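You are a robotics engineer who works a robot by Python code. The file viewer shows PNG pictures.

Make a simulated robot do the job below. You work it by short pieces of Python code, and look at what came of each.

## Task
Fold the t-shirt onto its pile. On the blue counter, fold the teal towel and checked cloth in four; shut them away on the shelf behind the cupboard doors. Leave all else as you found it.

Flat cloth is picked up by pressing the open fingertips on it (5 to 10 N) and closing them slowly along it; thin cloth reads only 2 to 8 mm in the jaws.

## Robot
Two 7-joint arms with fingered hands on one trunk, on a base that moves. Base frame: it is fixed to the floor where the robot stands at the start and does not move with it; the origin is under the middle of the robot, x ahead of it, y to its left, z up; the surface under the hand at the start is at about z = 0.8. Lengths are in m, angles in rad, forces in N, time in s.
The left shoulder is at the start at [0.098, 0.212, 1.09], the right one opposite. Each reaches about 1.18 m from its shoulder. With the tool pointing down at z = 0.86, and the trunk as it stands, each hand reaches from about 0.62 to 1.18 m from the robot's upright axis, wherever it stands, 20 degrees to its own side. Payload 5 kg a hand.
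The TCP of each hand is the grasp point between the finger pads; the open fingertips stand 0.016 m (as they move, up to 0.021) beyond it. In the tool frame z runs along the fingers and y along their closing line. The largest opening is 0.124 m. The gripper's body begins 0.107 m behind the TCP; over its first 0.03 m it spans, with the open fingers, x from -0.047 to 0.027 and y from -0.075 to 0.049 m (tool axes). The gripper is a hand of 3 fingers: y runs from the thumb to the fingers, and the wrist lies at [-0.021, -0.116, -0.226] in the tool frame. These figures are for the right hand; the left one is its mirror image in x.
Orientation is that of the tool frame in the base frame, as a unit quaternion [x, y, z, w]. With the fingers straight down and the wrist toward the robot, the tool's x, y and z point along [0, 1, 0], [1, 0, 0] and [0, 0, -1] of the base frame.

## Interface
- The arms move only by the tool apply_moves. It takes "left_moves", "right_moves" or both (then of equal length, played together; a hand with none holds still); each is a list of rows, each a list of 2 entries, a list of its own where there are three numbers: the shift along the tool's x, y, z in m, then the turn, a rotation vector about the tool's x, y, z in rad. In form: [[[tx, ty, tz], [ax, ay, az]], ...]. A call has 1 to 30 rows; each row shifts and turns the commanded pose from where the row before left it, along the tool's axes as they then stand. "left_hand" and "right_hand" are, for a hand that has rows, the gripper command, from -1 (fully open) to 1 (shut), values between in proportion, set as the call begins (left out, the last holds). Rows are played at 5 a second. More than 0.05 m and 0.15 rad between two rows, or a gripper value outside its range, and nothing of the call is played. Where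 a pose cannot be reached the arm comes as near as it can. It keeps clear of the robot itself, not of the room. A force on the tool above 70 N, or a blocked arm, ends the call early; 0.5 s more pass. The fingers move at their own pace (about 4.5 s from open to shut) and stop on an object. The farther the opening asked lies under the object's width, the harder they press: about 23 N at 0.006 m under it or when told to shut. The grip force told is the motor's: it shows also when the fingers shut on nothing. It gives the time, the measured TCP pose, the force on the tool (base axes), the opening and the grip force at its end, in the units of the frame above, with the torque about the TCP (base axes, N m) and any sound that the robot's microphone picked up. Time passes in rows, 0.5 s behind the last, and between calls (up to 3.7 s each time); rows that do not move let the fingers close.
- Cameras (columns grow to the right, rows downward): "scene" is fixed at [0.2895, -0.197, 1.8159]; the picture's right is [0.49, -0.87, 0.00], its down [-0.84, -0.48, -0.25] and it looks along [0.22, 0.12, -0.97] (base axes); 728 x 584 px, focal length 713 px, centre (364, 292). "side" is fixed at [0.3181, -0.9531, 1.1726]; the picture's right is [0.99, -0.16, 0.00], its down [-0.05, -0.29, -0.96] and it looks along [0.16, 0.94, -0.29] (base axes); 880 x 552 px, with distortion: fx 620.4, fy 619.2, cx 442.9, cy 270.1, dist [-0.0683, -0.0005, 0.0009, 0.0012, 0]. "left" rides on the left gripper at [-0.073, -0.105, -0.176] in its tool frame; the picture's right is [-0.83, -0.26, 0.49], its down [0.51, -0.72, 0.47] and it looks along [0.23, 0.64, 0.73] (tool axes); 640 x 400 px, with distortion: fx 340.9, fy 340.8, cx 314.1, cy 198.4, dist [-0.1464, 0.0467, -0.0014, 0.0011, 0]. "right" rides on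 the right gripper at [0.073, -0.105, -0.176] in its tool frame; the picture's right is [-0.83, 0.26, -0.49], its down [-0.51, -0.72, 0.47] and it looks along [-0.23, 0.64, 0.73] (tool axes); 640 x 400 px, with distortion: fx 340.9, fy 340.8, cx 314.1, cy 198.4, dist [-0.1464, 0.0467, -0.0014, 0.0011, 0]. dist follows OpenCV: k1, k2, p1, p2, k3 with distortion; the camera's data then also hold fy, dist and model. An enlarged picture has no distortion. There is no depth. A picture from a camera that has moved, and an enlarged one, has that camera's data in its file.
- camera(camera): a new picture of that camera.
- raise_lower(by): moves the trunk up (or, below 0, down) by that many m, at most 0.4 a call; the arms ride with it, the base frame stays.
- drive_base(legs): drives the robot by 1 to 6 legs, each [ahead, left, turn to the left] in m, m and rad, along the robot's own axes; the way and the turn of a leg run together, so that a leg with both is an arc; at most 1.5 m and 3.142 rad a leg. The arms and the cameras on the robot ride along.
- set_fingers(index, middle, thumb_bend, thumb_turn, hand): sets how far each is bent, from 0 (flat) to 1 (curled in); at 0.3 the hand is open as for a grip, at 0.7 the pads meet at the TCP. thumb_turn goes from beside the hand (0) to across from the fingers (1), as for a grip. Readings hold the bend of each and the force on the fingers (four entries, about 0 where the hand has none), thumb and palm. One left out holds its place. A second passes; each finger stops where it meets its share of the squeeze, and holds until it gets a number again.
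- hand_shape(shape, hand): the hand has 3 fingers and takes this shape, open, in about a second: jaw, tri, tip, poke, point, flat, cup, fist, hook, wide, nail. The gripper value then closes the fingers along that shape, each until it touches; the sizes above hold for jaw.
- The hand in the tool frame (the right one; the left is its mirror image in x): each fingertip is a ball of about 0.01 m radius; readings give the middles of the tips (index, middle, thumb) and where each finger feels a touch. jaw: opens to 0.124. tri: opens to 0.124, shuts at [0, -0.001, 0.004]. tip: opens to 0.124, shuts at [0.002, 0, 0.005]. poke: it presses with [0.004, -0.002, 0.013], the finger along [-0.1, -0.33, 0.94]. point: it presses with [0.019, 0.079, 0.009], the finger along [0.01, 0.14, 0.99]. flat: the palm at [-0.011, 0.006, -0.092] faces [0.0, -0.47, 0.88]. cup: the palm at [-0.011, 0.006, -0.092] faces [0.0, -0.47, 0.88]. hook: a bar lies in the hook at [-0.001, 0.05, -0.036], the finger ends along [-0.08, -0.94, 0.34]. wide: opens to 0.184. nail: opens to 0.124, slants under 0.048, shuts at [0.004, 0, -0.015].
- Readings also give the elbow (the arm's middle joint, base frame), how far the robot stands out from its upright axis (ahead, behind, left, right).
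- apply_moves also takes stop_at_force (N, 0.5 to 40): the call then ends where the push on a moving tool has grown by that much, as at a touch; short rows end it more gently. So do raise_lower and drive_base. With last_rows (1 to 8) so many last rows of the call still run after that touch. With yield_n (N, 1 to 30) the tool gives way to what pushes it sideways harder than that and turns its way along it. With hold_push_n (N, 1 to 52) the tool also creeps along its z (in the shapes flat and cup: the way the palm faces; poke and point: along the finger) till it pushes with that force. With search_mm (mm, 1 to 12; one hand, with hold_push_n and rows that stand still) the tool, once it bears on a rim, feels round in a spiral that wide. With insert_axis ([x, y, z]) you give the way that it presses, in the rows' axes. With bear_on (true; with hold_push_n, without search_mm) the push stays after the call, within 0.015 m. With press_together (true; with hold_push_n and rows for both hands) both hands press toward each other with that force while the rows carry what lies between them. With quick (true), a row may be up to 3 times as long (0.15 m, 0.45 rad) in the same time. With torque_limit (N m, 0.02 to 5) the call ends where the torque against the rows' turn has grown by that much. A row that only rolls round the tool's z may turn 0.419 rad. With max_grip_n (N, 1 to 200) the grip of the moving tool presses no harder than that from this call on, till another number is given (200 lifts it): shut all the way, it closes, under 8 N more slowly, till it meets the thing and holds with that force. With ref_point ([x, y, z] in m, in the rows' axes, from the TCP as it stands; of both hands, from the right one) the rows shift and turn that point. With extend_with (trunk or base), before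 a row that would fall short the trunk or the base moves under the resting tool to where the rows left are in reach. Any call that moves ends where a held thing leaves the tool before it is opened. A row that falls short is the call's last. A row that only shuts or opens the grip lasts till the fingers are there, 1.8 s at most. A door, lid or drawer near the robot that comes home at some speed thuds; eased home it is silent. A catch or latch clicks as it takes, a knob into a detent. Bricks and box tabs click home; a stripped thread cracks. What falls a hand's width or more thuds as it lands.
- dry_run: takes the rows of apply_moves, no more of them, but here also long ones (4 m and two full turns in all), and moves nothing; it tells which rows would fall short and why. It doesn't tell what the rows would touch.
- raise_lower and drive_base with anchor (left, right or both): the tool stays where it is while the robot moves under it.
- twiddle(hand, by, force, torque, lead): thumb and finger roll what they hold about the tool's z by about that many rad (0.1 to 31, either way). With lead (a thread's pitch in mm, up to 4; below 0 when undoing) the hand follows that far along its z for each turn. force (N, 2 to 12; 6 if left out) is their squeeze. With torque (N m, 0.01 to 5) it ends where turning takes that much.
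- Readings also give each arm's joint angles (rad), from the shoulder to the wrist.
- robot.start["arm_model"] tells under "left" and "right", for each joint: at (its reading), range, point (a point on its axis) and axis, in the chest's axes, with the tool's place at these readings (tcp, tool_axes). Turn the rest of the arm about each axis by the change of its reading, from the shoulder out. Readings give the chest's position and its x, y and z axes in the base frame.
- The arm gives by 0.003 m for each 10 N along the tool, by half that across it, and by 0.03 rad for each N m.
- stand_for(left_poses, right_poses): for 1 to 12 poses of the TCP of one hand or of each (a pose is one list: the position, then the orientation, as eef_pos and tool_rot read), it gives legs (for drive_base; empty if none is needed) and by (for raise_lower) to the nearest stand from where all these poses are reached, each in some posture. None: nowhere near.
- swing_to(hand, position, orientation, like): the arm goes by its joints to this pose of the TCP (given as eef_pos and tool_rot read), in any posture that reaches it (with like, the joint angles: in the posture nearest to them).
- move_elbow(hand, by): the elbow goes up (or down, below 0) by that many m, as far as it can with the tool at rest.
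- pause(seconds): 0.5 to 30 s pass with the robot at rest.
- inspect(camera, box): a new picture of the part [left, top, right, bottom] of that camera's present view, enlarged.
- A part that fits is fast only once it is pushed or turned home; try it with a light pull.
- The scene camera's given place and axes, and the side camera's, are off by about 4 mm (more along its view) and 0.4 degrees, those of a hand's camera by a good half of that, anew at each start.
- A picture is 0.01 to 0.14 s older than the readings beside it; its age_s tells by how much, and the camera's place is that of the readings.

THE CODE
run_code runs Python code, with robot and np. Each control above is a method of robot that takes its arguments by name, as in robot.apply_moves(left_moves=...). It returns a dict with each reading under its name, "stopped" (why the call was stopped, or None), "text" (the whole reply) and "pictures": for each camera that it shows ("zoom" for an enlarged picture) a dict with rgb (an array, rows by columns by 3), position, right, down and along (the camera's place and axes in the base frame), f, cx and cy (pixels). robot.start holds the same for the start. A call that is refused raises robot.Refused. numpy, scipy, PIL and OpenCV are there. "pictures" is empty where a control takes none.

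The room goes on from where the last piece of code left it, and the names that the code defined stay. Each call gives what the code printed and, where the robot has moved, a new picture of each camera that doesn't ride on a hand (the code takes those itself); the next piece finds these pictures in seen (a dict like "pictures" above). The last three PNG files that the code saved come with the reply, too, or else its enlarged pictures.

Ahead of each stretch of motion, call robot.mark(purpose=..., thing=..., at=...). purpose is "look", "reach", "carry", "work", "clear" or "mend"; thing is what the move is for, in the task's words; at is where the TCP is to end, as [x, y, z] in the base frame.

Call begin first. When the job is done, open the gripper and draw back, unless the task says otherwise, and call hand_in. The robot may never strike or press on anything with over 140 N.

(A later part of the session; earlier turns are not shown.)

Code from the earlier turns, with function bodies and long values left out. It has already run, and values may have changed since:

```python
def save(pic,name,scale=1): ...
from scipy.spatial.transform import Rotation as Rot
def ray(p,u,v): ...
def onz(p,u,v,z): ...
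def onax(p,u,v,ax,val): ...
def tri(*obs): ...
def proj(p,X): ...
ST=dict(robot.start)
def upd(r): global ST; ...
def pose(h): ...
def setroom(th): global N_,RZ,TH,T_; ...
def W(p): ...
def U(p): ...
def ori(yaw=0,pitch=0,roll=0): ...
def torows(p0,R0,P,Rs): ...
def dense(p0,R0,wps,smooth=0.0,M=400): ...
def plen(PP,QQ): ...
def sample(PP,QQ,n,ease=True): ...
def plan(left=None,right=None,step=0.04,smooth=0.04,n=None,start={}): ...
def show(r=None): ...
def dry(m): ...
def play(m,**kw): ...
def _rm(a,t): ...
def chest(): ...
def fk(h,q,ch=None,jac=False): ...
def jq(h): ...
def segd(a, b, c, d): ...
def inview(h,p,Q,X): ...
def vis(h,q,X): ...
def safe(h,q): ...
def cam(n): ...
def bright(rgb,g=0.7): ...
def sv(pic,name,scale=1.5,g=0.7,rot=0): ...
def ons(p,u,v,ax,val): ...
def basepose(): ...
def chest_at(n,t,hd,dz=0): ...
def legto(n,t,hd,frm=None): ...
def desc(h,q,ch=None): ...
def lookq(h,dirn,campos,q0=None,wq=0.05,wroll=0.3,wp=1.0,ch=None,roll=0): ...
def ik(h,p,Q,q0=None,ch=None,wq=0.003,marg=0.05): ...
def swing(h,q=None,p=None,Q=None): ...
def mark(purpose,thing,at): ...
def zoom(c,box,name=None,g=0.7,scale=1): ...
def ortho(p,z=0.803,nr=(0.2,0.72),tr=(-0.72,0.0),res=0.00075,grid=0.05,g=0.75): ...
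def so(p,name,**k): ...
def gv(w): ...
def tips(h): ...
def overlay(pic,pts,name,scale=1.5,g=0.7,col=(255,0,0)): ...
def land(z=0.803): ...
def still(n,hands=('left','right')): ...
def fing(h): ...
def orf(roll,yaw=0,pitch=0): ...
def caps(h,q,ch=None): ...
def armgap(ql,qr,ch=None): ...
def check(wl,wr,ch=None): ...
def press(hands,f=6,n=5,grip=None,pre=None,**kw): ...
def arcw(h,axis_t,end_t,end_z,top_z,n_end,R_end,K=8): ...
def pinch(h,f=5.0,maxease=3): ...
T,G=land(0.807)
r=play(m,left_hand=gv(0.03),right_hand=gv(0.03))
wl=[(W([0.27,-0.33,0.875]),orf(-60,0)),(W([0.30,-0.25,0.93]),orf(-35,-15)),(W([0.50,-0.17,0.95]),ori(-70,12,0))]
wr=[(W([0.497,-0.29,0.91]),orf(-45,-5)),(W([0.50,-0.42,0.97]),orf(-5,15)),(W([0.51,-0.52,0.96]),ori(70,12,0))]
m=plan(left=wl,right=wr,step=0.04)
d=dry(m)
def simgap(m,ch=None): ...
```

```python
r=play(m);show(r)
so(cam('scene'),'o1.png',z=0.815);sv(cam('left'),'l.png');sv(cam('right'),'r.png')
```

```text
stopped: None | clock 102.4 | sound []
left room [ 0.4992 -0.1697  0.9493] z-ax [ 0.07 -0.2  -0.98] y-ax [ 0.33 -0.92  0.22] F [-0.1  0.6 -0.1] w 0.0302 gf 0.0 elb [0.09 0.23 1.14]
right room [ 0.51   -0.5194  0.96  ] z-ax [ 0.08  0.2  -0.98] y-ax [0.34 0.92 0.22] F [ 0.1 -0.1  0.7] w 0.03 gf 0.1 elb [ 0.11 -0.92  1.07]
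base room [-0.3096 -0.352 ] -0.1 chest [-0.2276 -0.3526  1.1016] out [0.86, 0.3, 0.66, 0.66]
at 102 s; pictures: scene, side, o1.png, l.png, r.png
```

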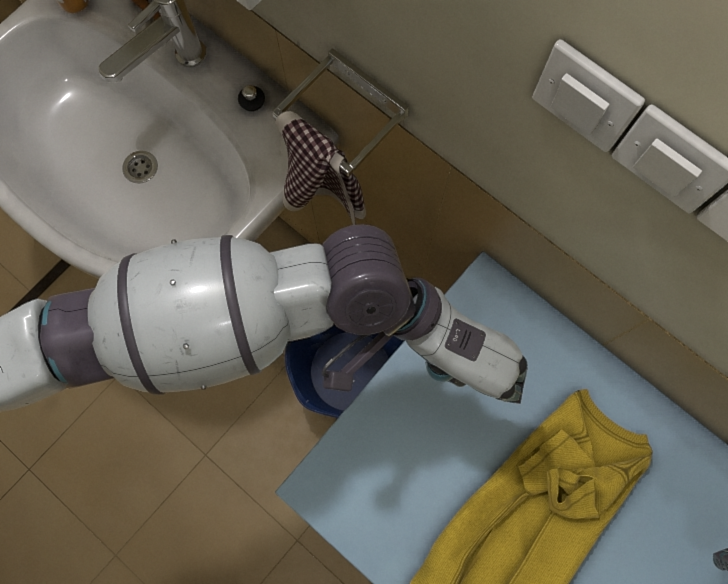

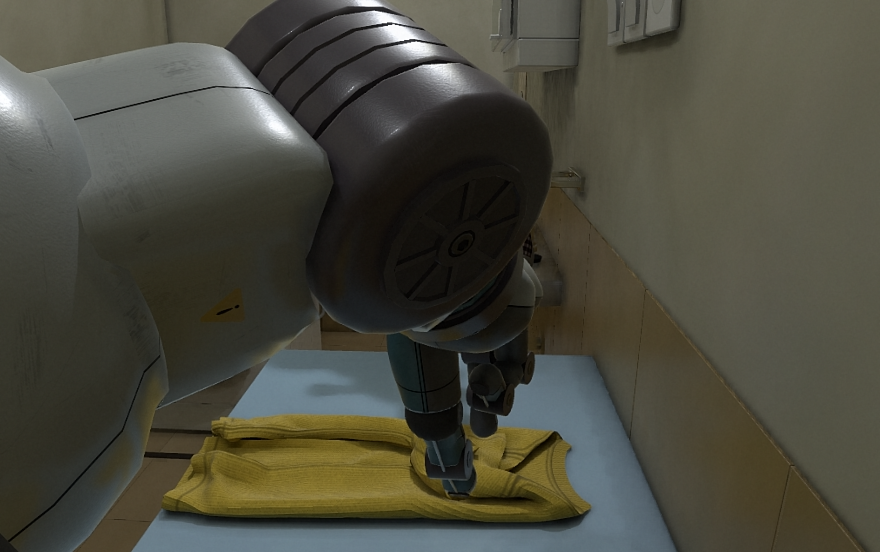

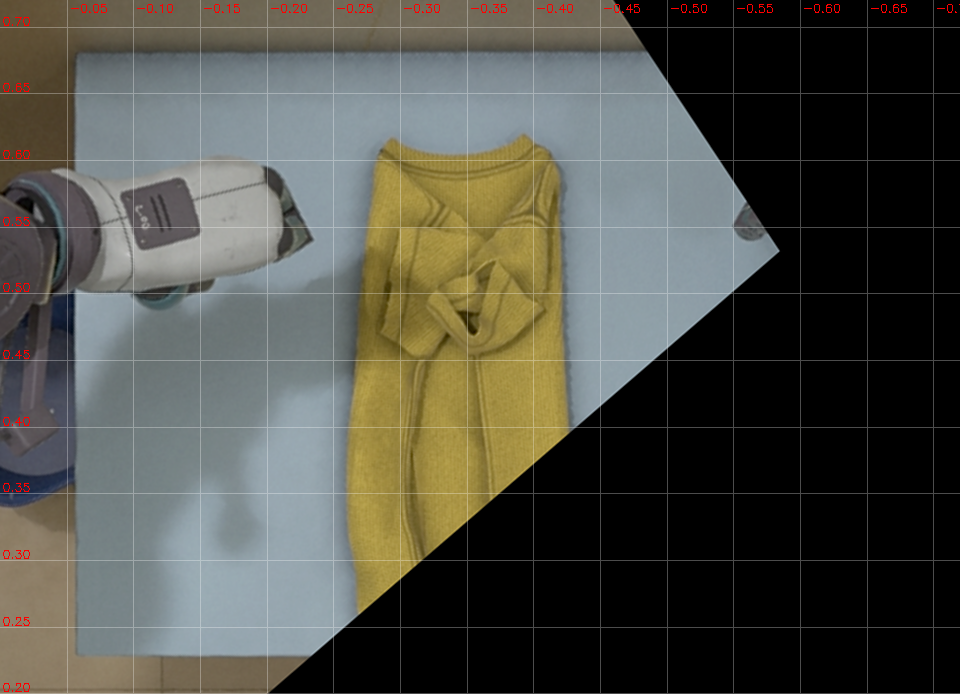

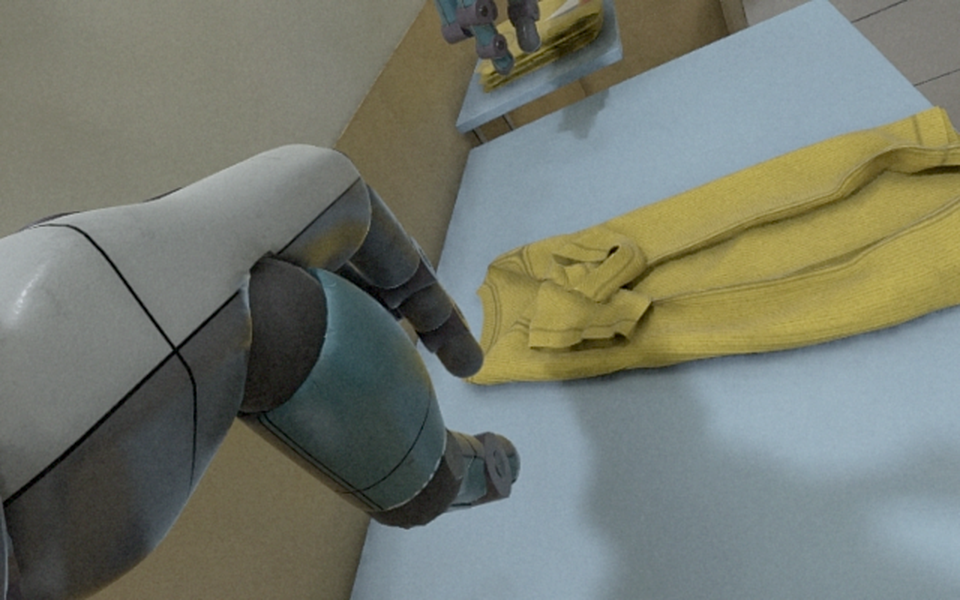

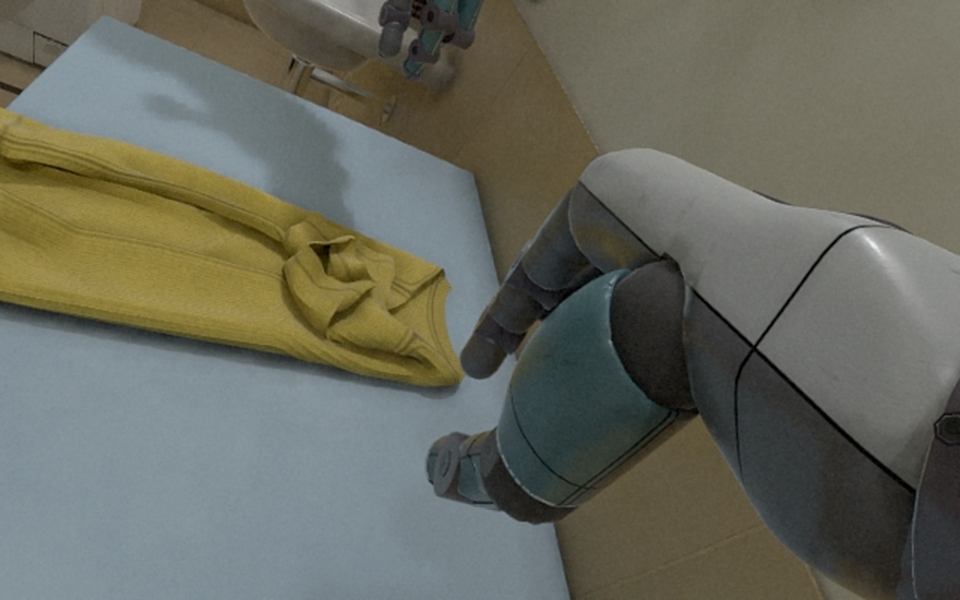

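```python
Sc=cam('scene');Lc=cam('left');Rc=cam('right')
Zs=zoom('scene',[490,375,670,535],'z.png',scale=1.2);Zl=zoom('left',[290,130,470,270],'z2.png',scale=1.6);Zr=zoom('right',[160,130,330,270],'z3.png',scale=1.6)
print(Zs['rgb'].shape,Zl['rgb'].shape)
```

```text
(584, 728, 3) (397, 640, 3)
at 102 s; pictures: z.png, z2.png, z3.png
```

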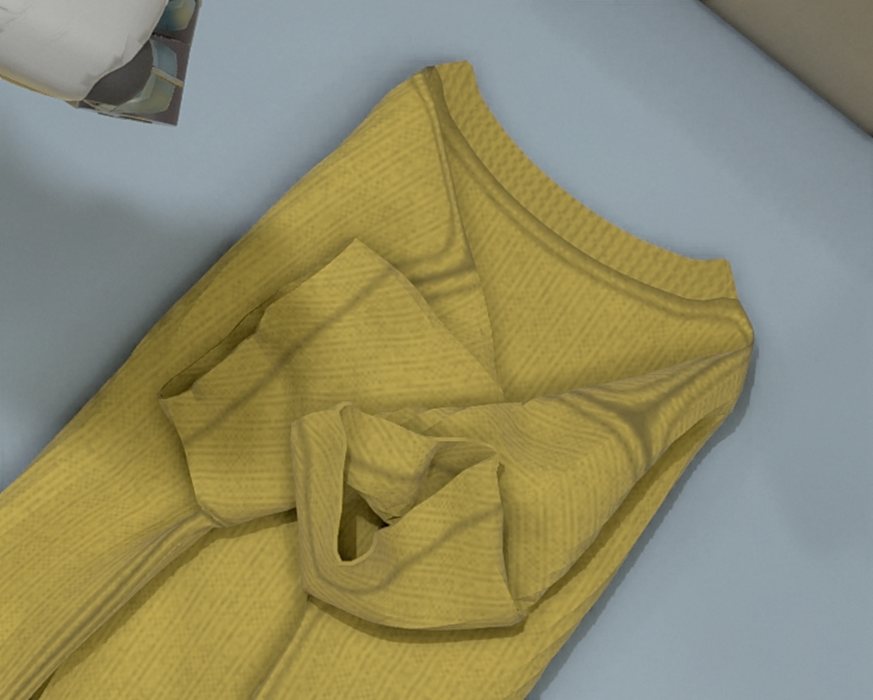

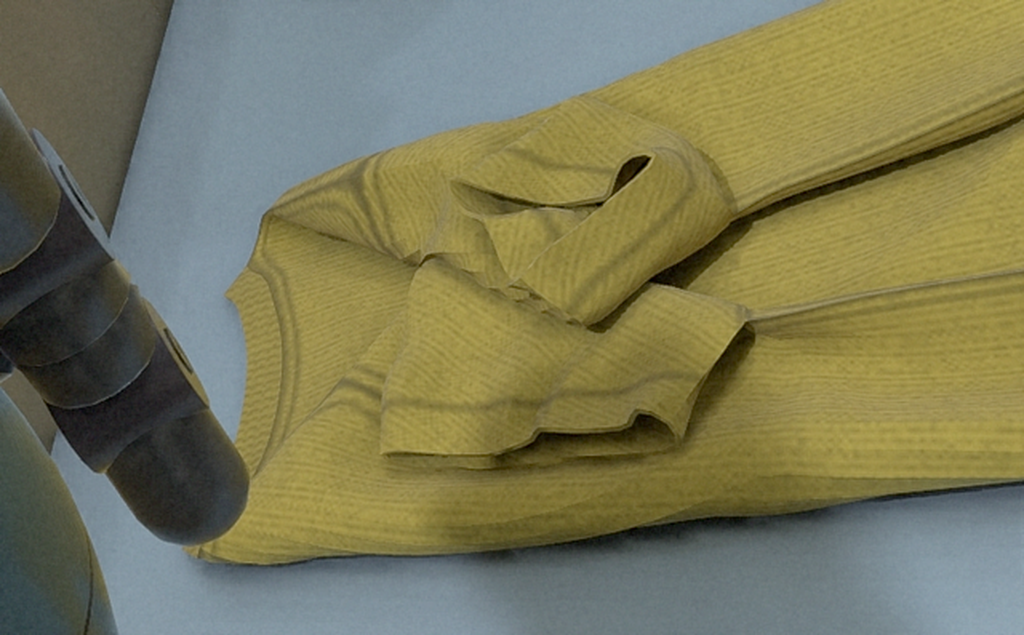

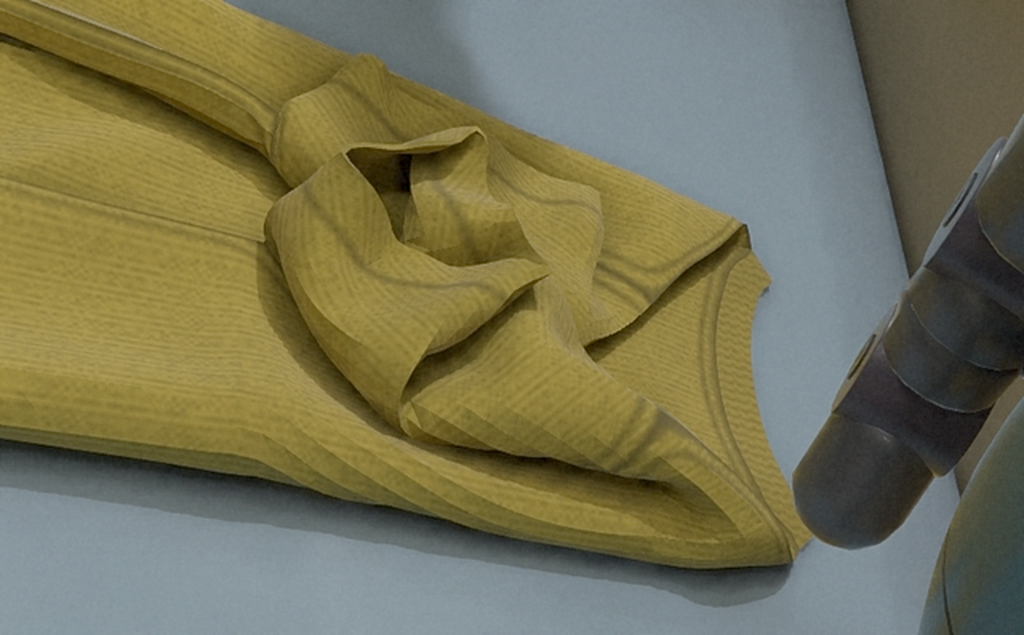

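```python
def T3(a=None,b=None,c=None):
    obs=[]
    if a:obs.append((Zs,a[0]/1.2,a[1]/1.2))
    if b:obs.append((Zl,b[0]/1.6,b[1]/1.6))
    if c:obs.append((Zr,c[0]/1.6,c[1]/1.6))
    x,e=tri(*obs);return U(x),e
print('hole',T3((345,562),(648,156)),T3((345,562),None,(345,152)))
print('cuffL',T3((342,403),(513,283)),T3((342,403),None,(478,128)))
print('cuffR',T3((500,462),(452,181)),T3((500,462),None,(549,268)))
print('Lcuff',T3((356,239),(382,453)),T3((162,400),(682,440)))
print('neckR',T3((728,260),(225,293)),'neckL',T3((470,61),None,(771,282)))
print('shR',T3((753,340),(266,214)),'shL',T3((432,66),None,(745,224)))
```

```text
hole (array([ 0.4627, -0.3489,  0.8514]), [0.0004, 0.0004]) (array([ 0.4609, -0.3459,  0.8644]), [0.0003, 0.0003])
cuffL (array([ 0.4991, -0.321 ,  0.8498]), [0.0004, 0.0004]) (array([ 0.496 , -0.3182,  0.8627]), [0.0011, 0.0011])
cuffR (array([ 0.517 , -0.367 ,  0.8495]), [0.0003, 0.0003]) (array([ 0.5136, -0.3635,  0.8642]), [0.0002, 0.0002])
Lcuff (array([ 0.5467, -0.299 ,  0.8255]), [0.0001, 0.0001]) (array([ 0.4689, -0.2837,  0.8215]), [0.0001, 0.0001])
neckR (array([ 0.6201, -0.3941,  0.8131]), [0.0008, 0.0008]) neckL (array([ 0.6151, -0.2933,  0.8221]), [0.0005, 0.0005])
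shR (array([ 0.6005, -0.4114,  0.825 ]), [0.0021, 0.0021]) shL (array([ 0.6013, -0.283 ,  0.8335]), [0.0019, 0.0019])
at 102 s; pictures: none, as the robot has not moved
```

```python
g=W([0.511,-0.368,0.851])
m=plan(left=[(W([0.511,-0.35,0.91]),ori(-70,3,0)),(g,ori(-70,0,0))],right=[(W([0.55,-0.54,0.93]),ori(80,12,0))],n=9);d=dry(m);print(simgap(m)[:2])
mark('mend','t-shirt',g)
r=play(m);show(r)
La=cam('left')
r=upd(robot.apply_moves(**still(6,('left',)),left_hand=1));show(r)
sv(La,'l0.png');sv(cam('left'),'l.png');sv(cam('right'),'r.png')
```

```text
every row is in reach
left fingertips at the last pose, as now bent (base frame): [[0.431, -0.487, 0.845], [0.441, -0.456, 0.907], [0.424, -0.436, 0.846]]
right fingertips at the last pose, as now bent (base frame): [[0.44, -0.614, 0.93], [0.438, -0.658, 0.985], [0.423, -0.662, 0.921]]
((np.float64(0.092), 'palm', 'fing'), 8)
stopped: None | clock 104.7 | sound []
left room [ 0.5121 -0.3675  0.8503] z-ax [-0.  0. -1.] y-ax [ 0.34 -0.94 -0.  ] F [ 0.3 -0.3  0.1] w 0.0302 gf 0.0 elb [0.21 0.08 1.16]
right room [ 0.5501 -0.5399  0.9299] z-ax [ 0.03  0.2  -0.98] y-ax [0.16 0.97 0.2 ] F [0.4 0.2 0.6] w 0.03 gf 0.1 elb [ 0.15 -0.88  1.05]
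base room [-0.3095 -0.3519] -0.1 chest [-0.2271 -0.3522  1.1018] out [0.91, 0.3, 0.52, 0.62]
stopped: None | clock 108.0 | sound []
left room [ 0.5117 -0.3674  0.8503] z-ax [-0.  0. -1.] y-ax [ 0.34 -0.94 -0.  ] F [ 0.1 -0.2  0.1] w 0.0 gf 23.3 elb [0.21 0.08 1.16]
right room [ 0.5497 -0.5399  0.9299] z-ax [ 0.03  0.2  -0.98] y-ax [0.16 0.97 0.2 ] F [0.3 0.1 0.8] w 0.03 gf 0.0 elb [ 0.15 -0.88  1.05]
base room [-0.3095 -0.3519] -0.1 chest [-0.2276 -0.3522  1.1018] out [0.91, 0.3, 0.52, 0.62]
at 108 s; pictures: scene, side, l0.png, l.png, r.png
```

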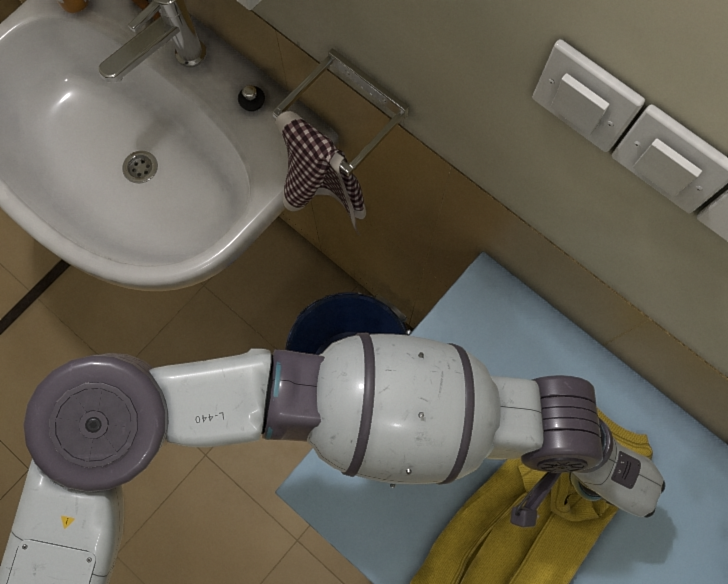

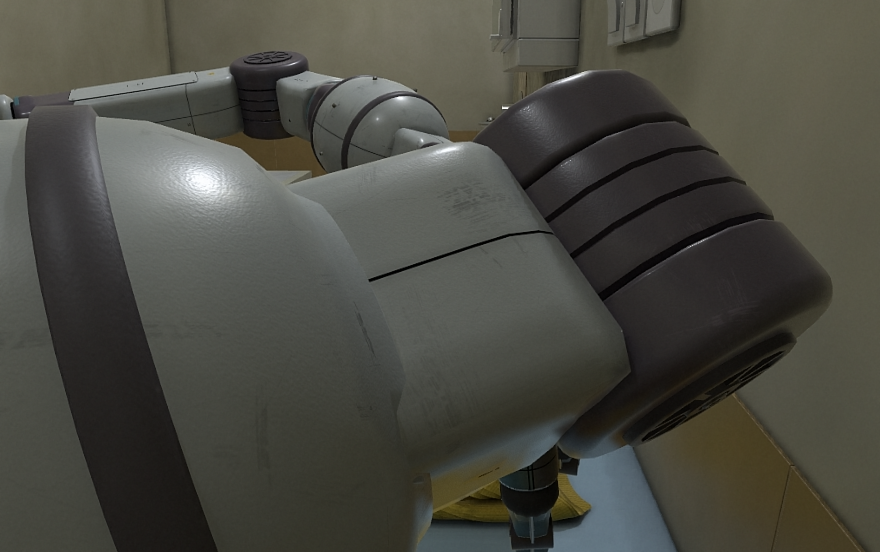

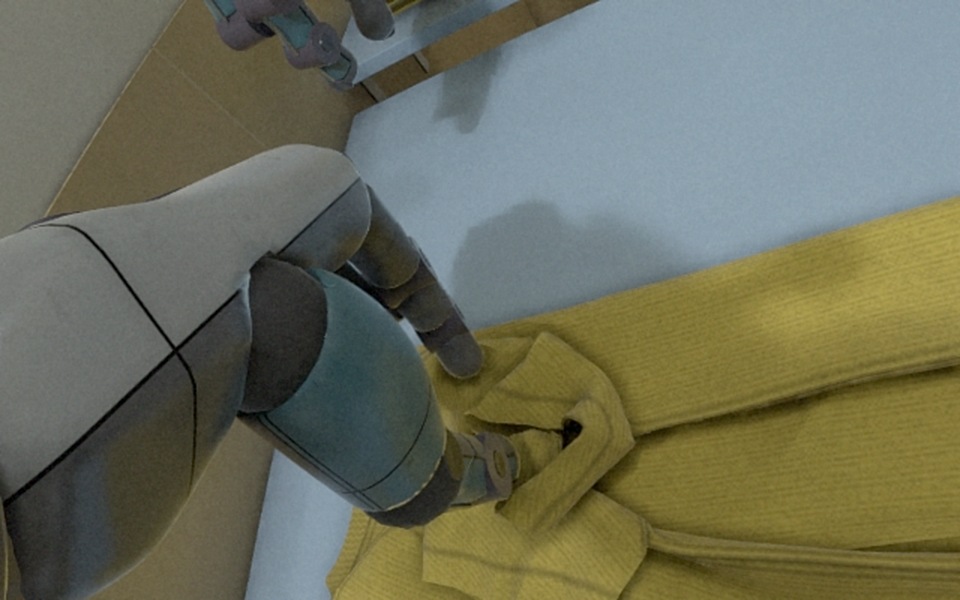

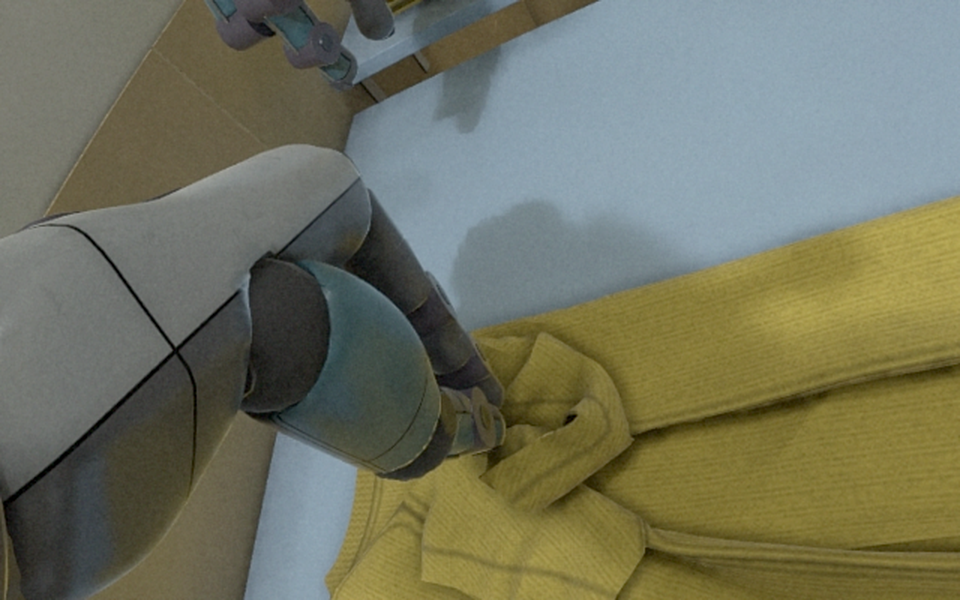

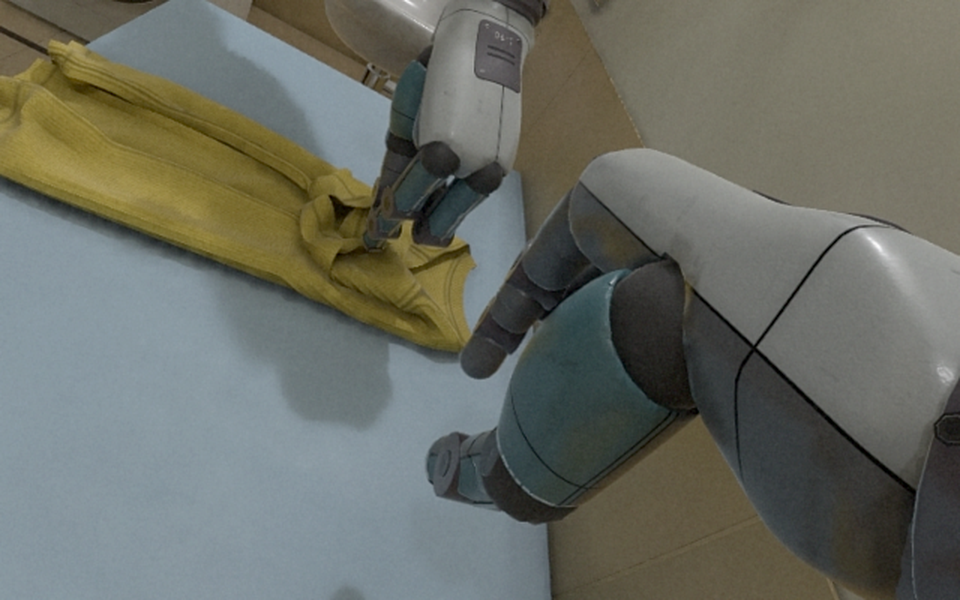

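```python
m=plan(left=[(W([0.517,-0.345,0.86]),ori(-70,6,0)),(W([0.526,-0.308,0.852]),ori(-70,25,0))],n=7,smooth=0.015)
r=play(m);show(r)
sv(cam('left'),'l.png');zoom('right',[130,70,350,250],'z.png',scale=1.6);
```

```text
stopped: None | clock 109.9 | sound []
left room [ 0.525  -0.3079  0.8522] z-ax [ 0.14 -0.4  -0.91] y-ax [ 0.32 -0.85  0.42] F [-0.5  0.5 -0.9] w 0.0 gf 3.3 elb [0.14 0.18 1.05]
right room [ 0.5497 -0.5399  0.9299] z-ax [ 0.03  0.2  -0.98] y-ax [0.16 0.97 0.2 ] F [0.5 0.  0.7] w 0.03 gf 0.2 elb [ 0.15 -0.88  1.05]
base room [-0.3095 -0.3519] -0.2 chest [-0.2277 -0.3523  1.1046] out [0.91, 0.3, 0.61, 0.62]
at 110 s; pictures: scene, side, l.png, z.png
```

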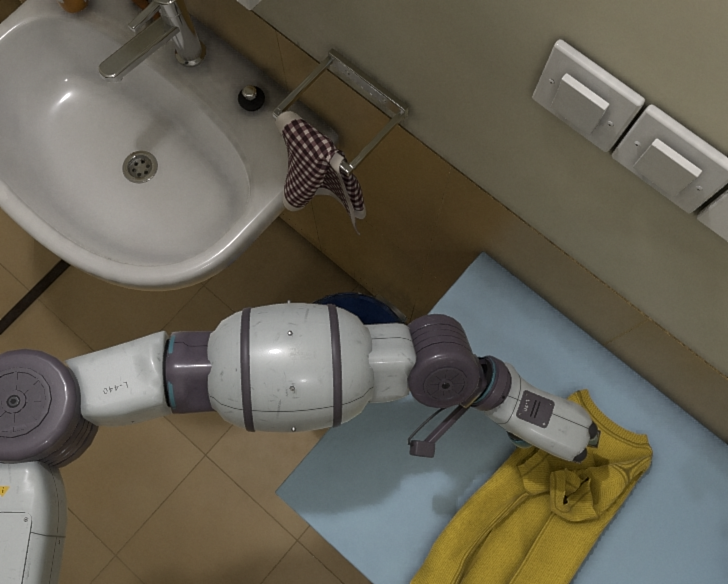

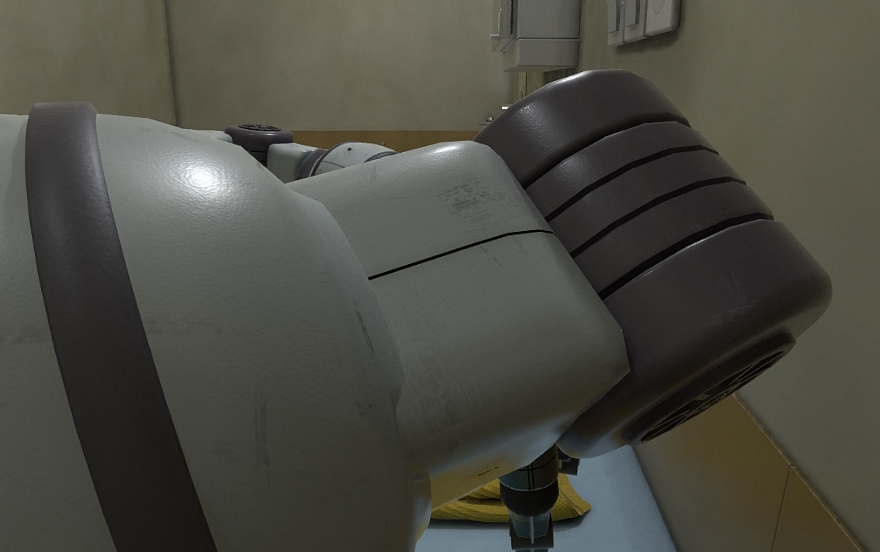

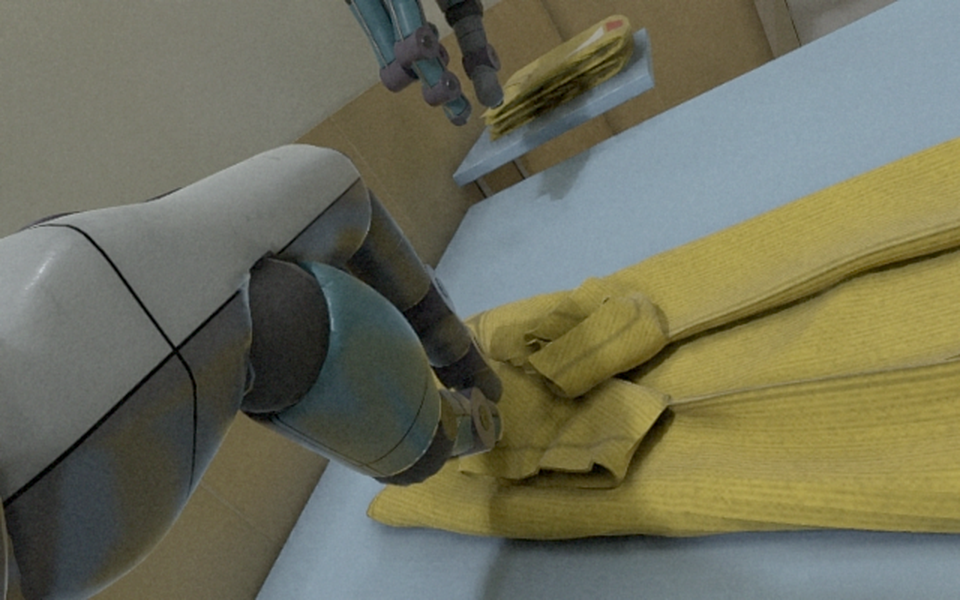

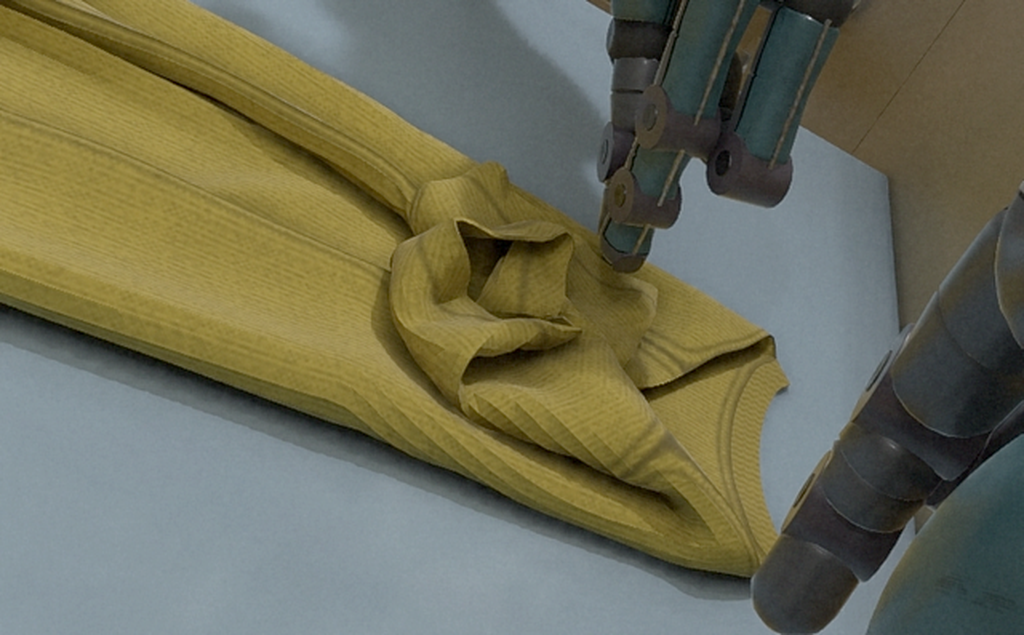

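```python
Zs=zoom('scene',[520,430,640,540],'z.png',scale=1.2);Zl=zoom('left',[320,165,470,300],'z2.png',scale=1.6);Zr=zoom('right',[170,110,310,220],'z3.png',scale=1.6);fing('left')
```

```text
left tips [[-0.0055, 0.0075, 0.0066], [0.0127, -0.0046, -0.0642], [0.0005, -0.0075, 0.0027]] ff [0.0, 0.0, 0.1, 0.1, 0.1, 0.0] bend [0.69, 0.97, 0.7, 1.0]
at 110 s; pictures: z.png, z2.png, z3.png
```

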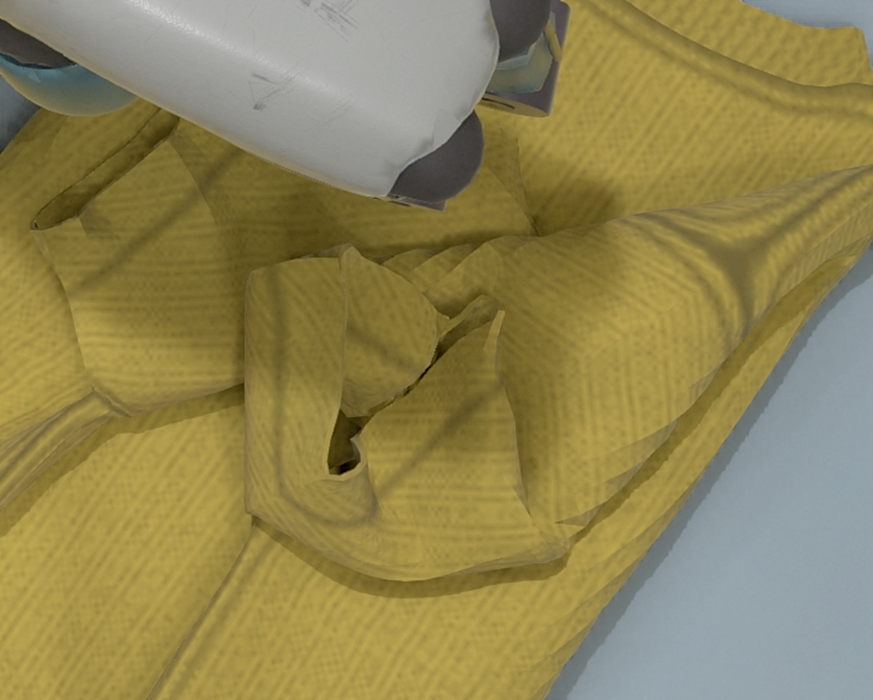

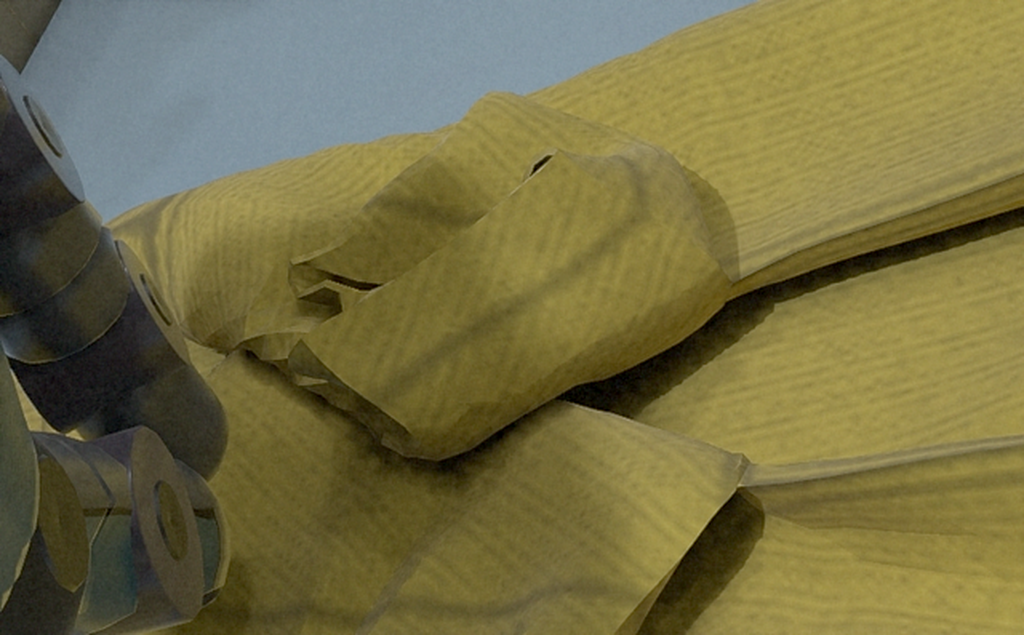

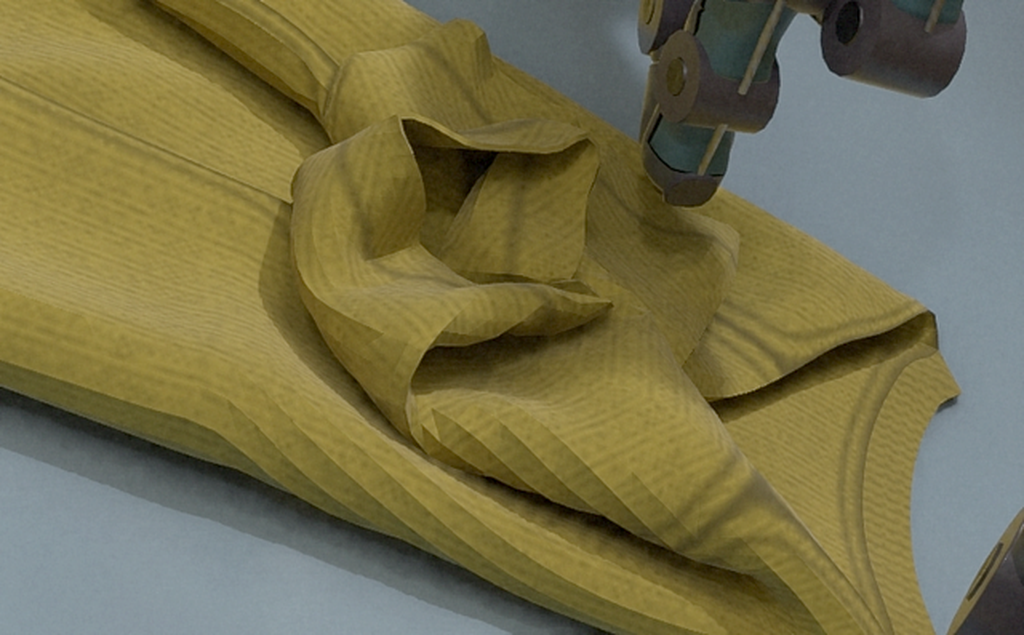

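```python
mark('mend','t-shirt',W([0.495,-0.347,0.84]))
m=plan(left=[(W([0.505,-0.33,0.895]),ori(-85,5,0))],n=4);r=play(m)
r=upd(robot.hand_shape(shape='jaw',hand='left'))
m=plan(left=[(W([0.495,-0.347,0.893]),ori(-88,0,0))],n=8);r=play(m,left_hand=gv(0.058))
m=plan(left=[(W([0.495,-0.347,0.841]),ori(-88,0,0))],n=4);r=play(m);show(r)
La=cam('left')
r=upd(robot.apply_moves(**still(9,('left',)),left_hand=1));show(r);fing('left')
sv(La,'l0.png');sv(cam('left'),'l.png');zoom('right',[130,70,350,250],'z.png',scale=1.6);
```

```text
stopped: None | clock 115.3 | sound []
left room [ 0.4947 -0.3477  0.8402] z-ax [-0.01  0.   -1.  ] y-ax [ 0.04 -1.   -0.  ] F [0.3 0.2 0.5] w 0.058 gf 0.0 elb [0.21 0.09 1.11]
right room [ 0.5493 -0.5399  0.9297] z-ax [ 0.03  0.2  -0.98] y-ax [0.16 0.97 0.2 ] F [0.4 0.3 0.6] w 0.03 gf 0.1 elb [ 0.15 -0.88  1.05]
base room [-0.3095 -0.3519] -0.1 chest [-0.2274 -0.3524  1.1035] out [0.91, 0.3, 0.53, 0.62]
stopped: None | clock 119.6 | sound []
left room [ 0.4946 -0.3476  0.8405] z-ax [-0.01  0.   -1.  ] y-ax [ 0.04 -1.   -0.  ] F [ 0.1 -0.1  0.4] w 0.0 gf 23.3 elb [0.21 0.09 1.12]
right room [ 0.5493 -0.54    0.9297] z-ax [ 0.03  0.2  -0.98] y-ax [0.16 0.97 0.2 ] F [0.2 0.  0.6] w 0.03 gf 0.0 elb [ 0.15 -0.88  1.05]
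base room [-0.3095 -0.3519] -0.1 chest [-0.2275 -0.3524  1.1035] out [0.91, 0.3, 0.53, 0.62]
left tips [[-0.0109, 0.0072, 0.0059], [0.0147, 0.001, 0.0029], [0.0023, -0.0071, 0.0042]] ff [0.1, 0.0, 0.0, 0.0, 0.0, 0.0] bend [0.67, 0.72, 0.7, 1.0]
at 120 s; pictures: scene, side, l0.png, l.png, z.png
```

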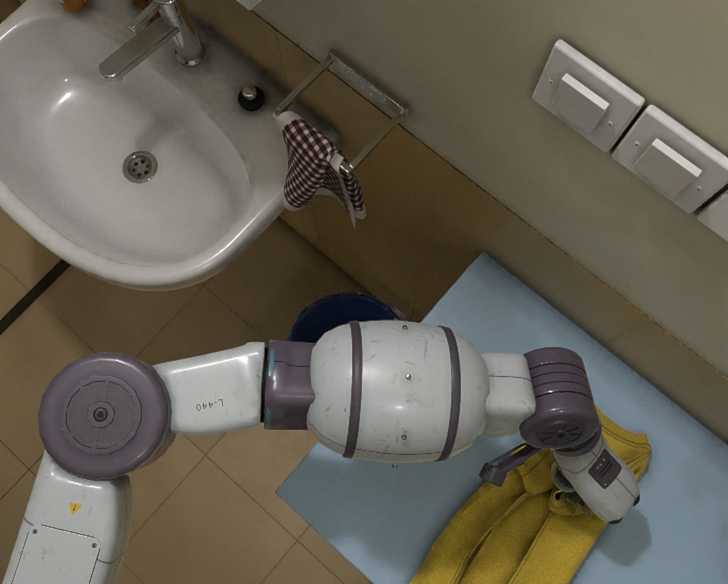

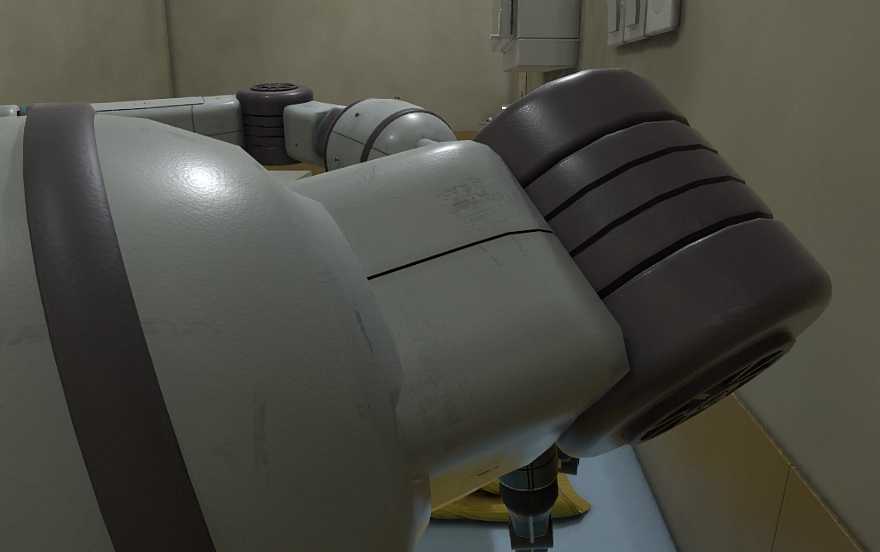

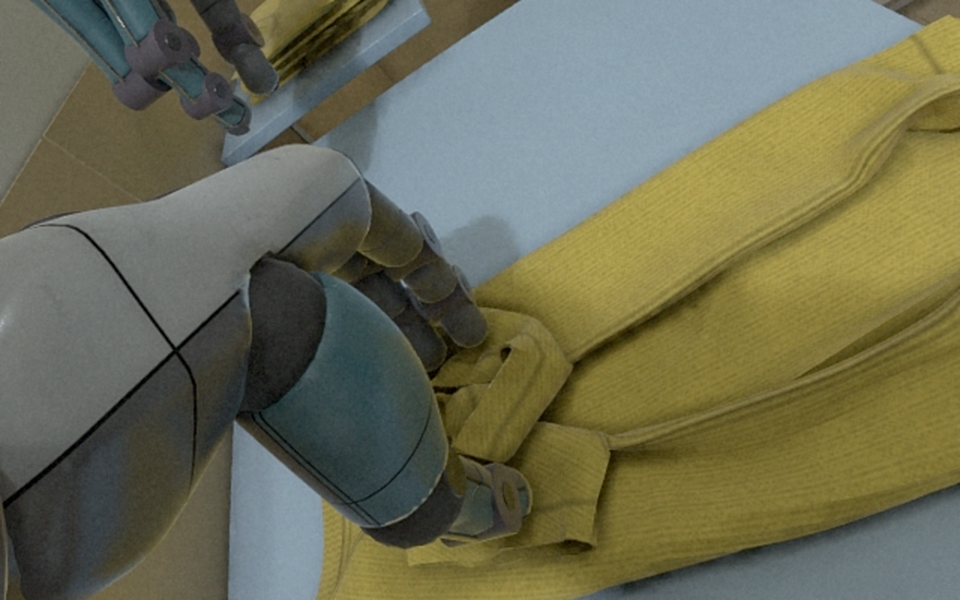

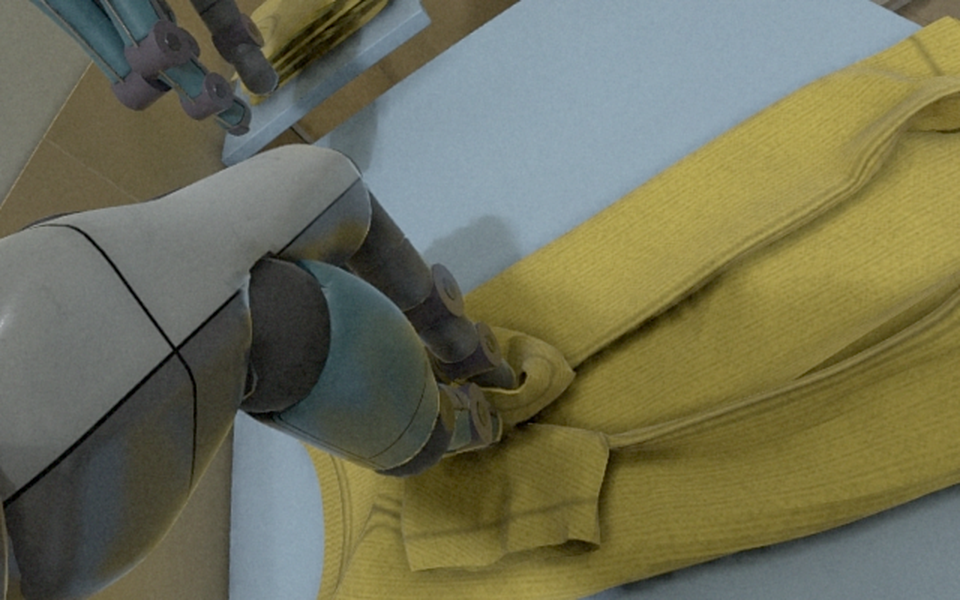

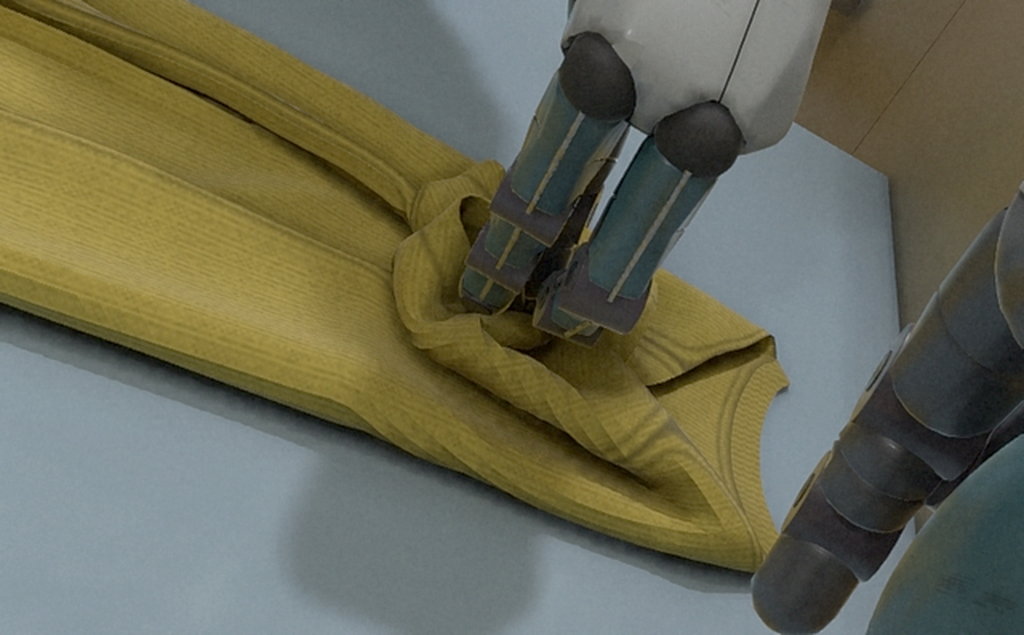

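```python
m=plan(left=[(W([0.498,-0.338,0.866]),ori(-88,12,0)),(W([0.503,-0.312,0.855]),ori(-88,42,0))],n=8,smooth=0.015)
r=play(m);show(r)
sv(cam('left'),'l.png');zoom('right',[130,70,350,250],'z.png',scale=1.6);zoom('scene',[490,375,670,535],'z2.png',scale=1.2);
```

```text
stopped: None | clock 122.4 | sound []
left room [ 0.5035 -0.3133  0.8545] z-ax [ 0.02 -0.66 -0.75] y-ax [ 0.02 -0.75  0.66] F [-0.9  0.6 -1.4] w 0.0 gf 23.7 elb [0.14 0.15 0.94]
right room [ 0.5493 -0.54    0.9297] z-ax [ 0.03  0.2  -0.98] y-ax [0.16 0.97 0.2 ] F [0.2 0.  0.8] w 0.03 gf 0.0 elb [ 0.15 -0.88  1.05]
base room [-0.3095 -0.3519] -0.1 chest [-0.2275 -0.3523  1.1023] out [0.91, 0.3, 0.6, 0.62]
at 122 s; pictures: scene, side, l.png, z.png, z2.png
```

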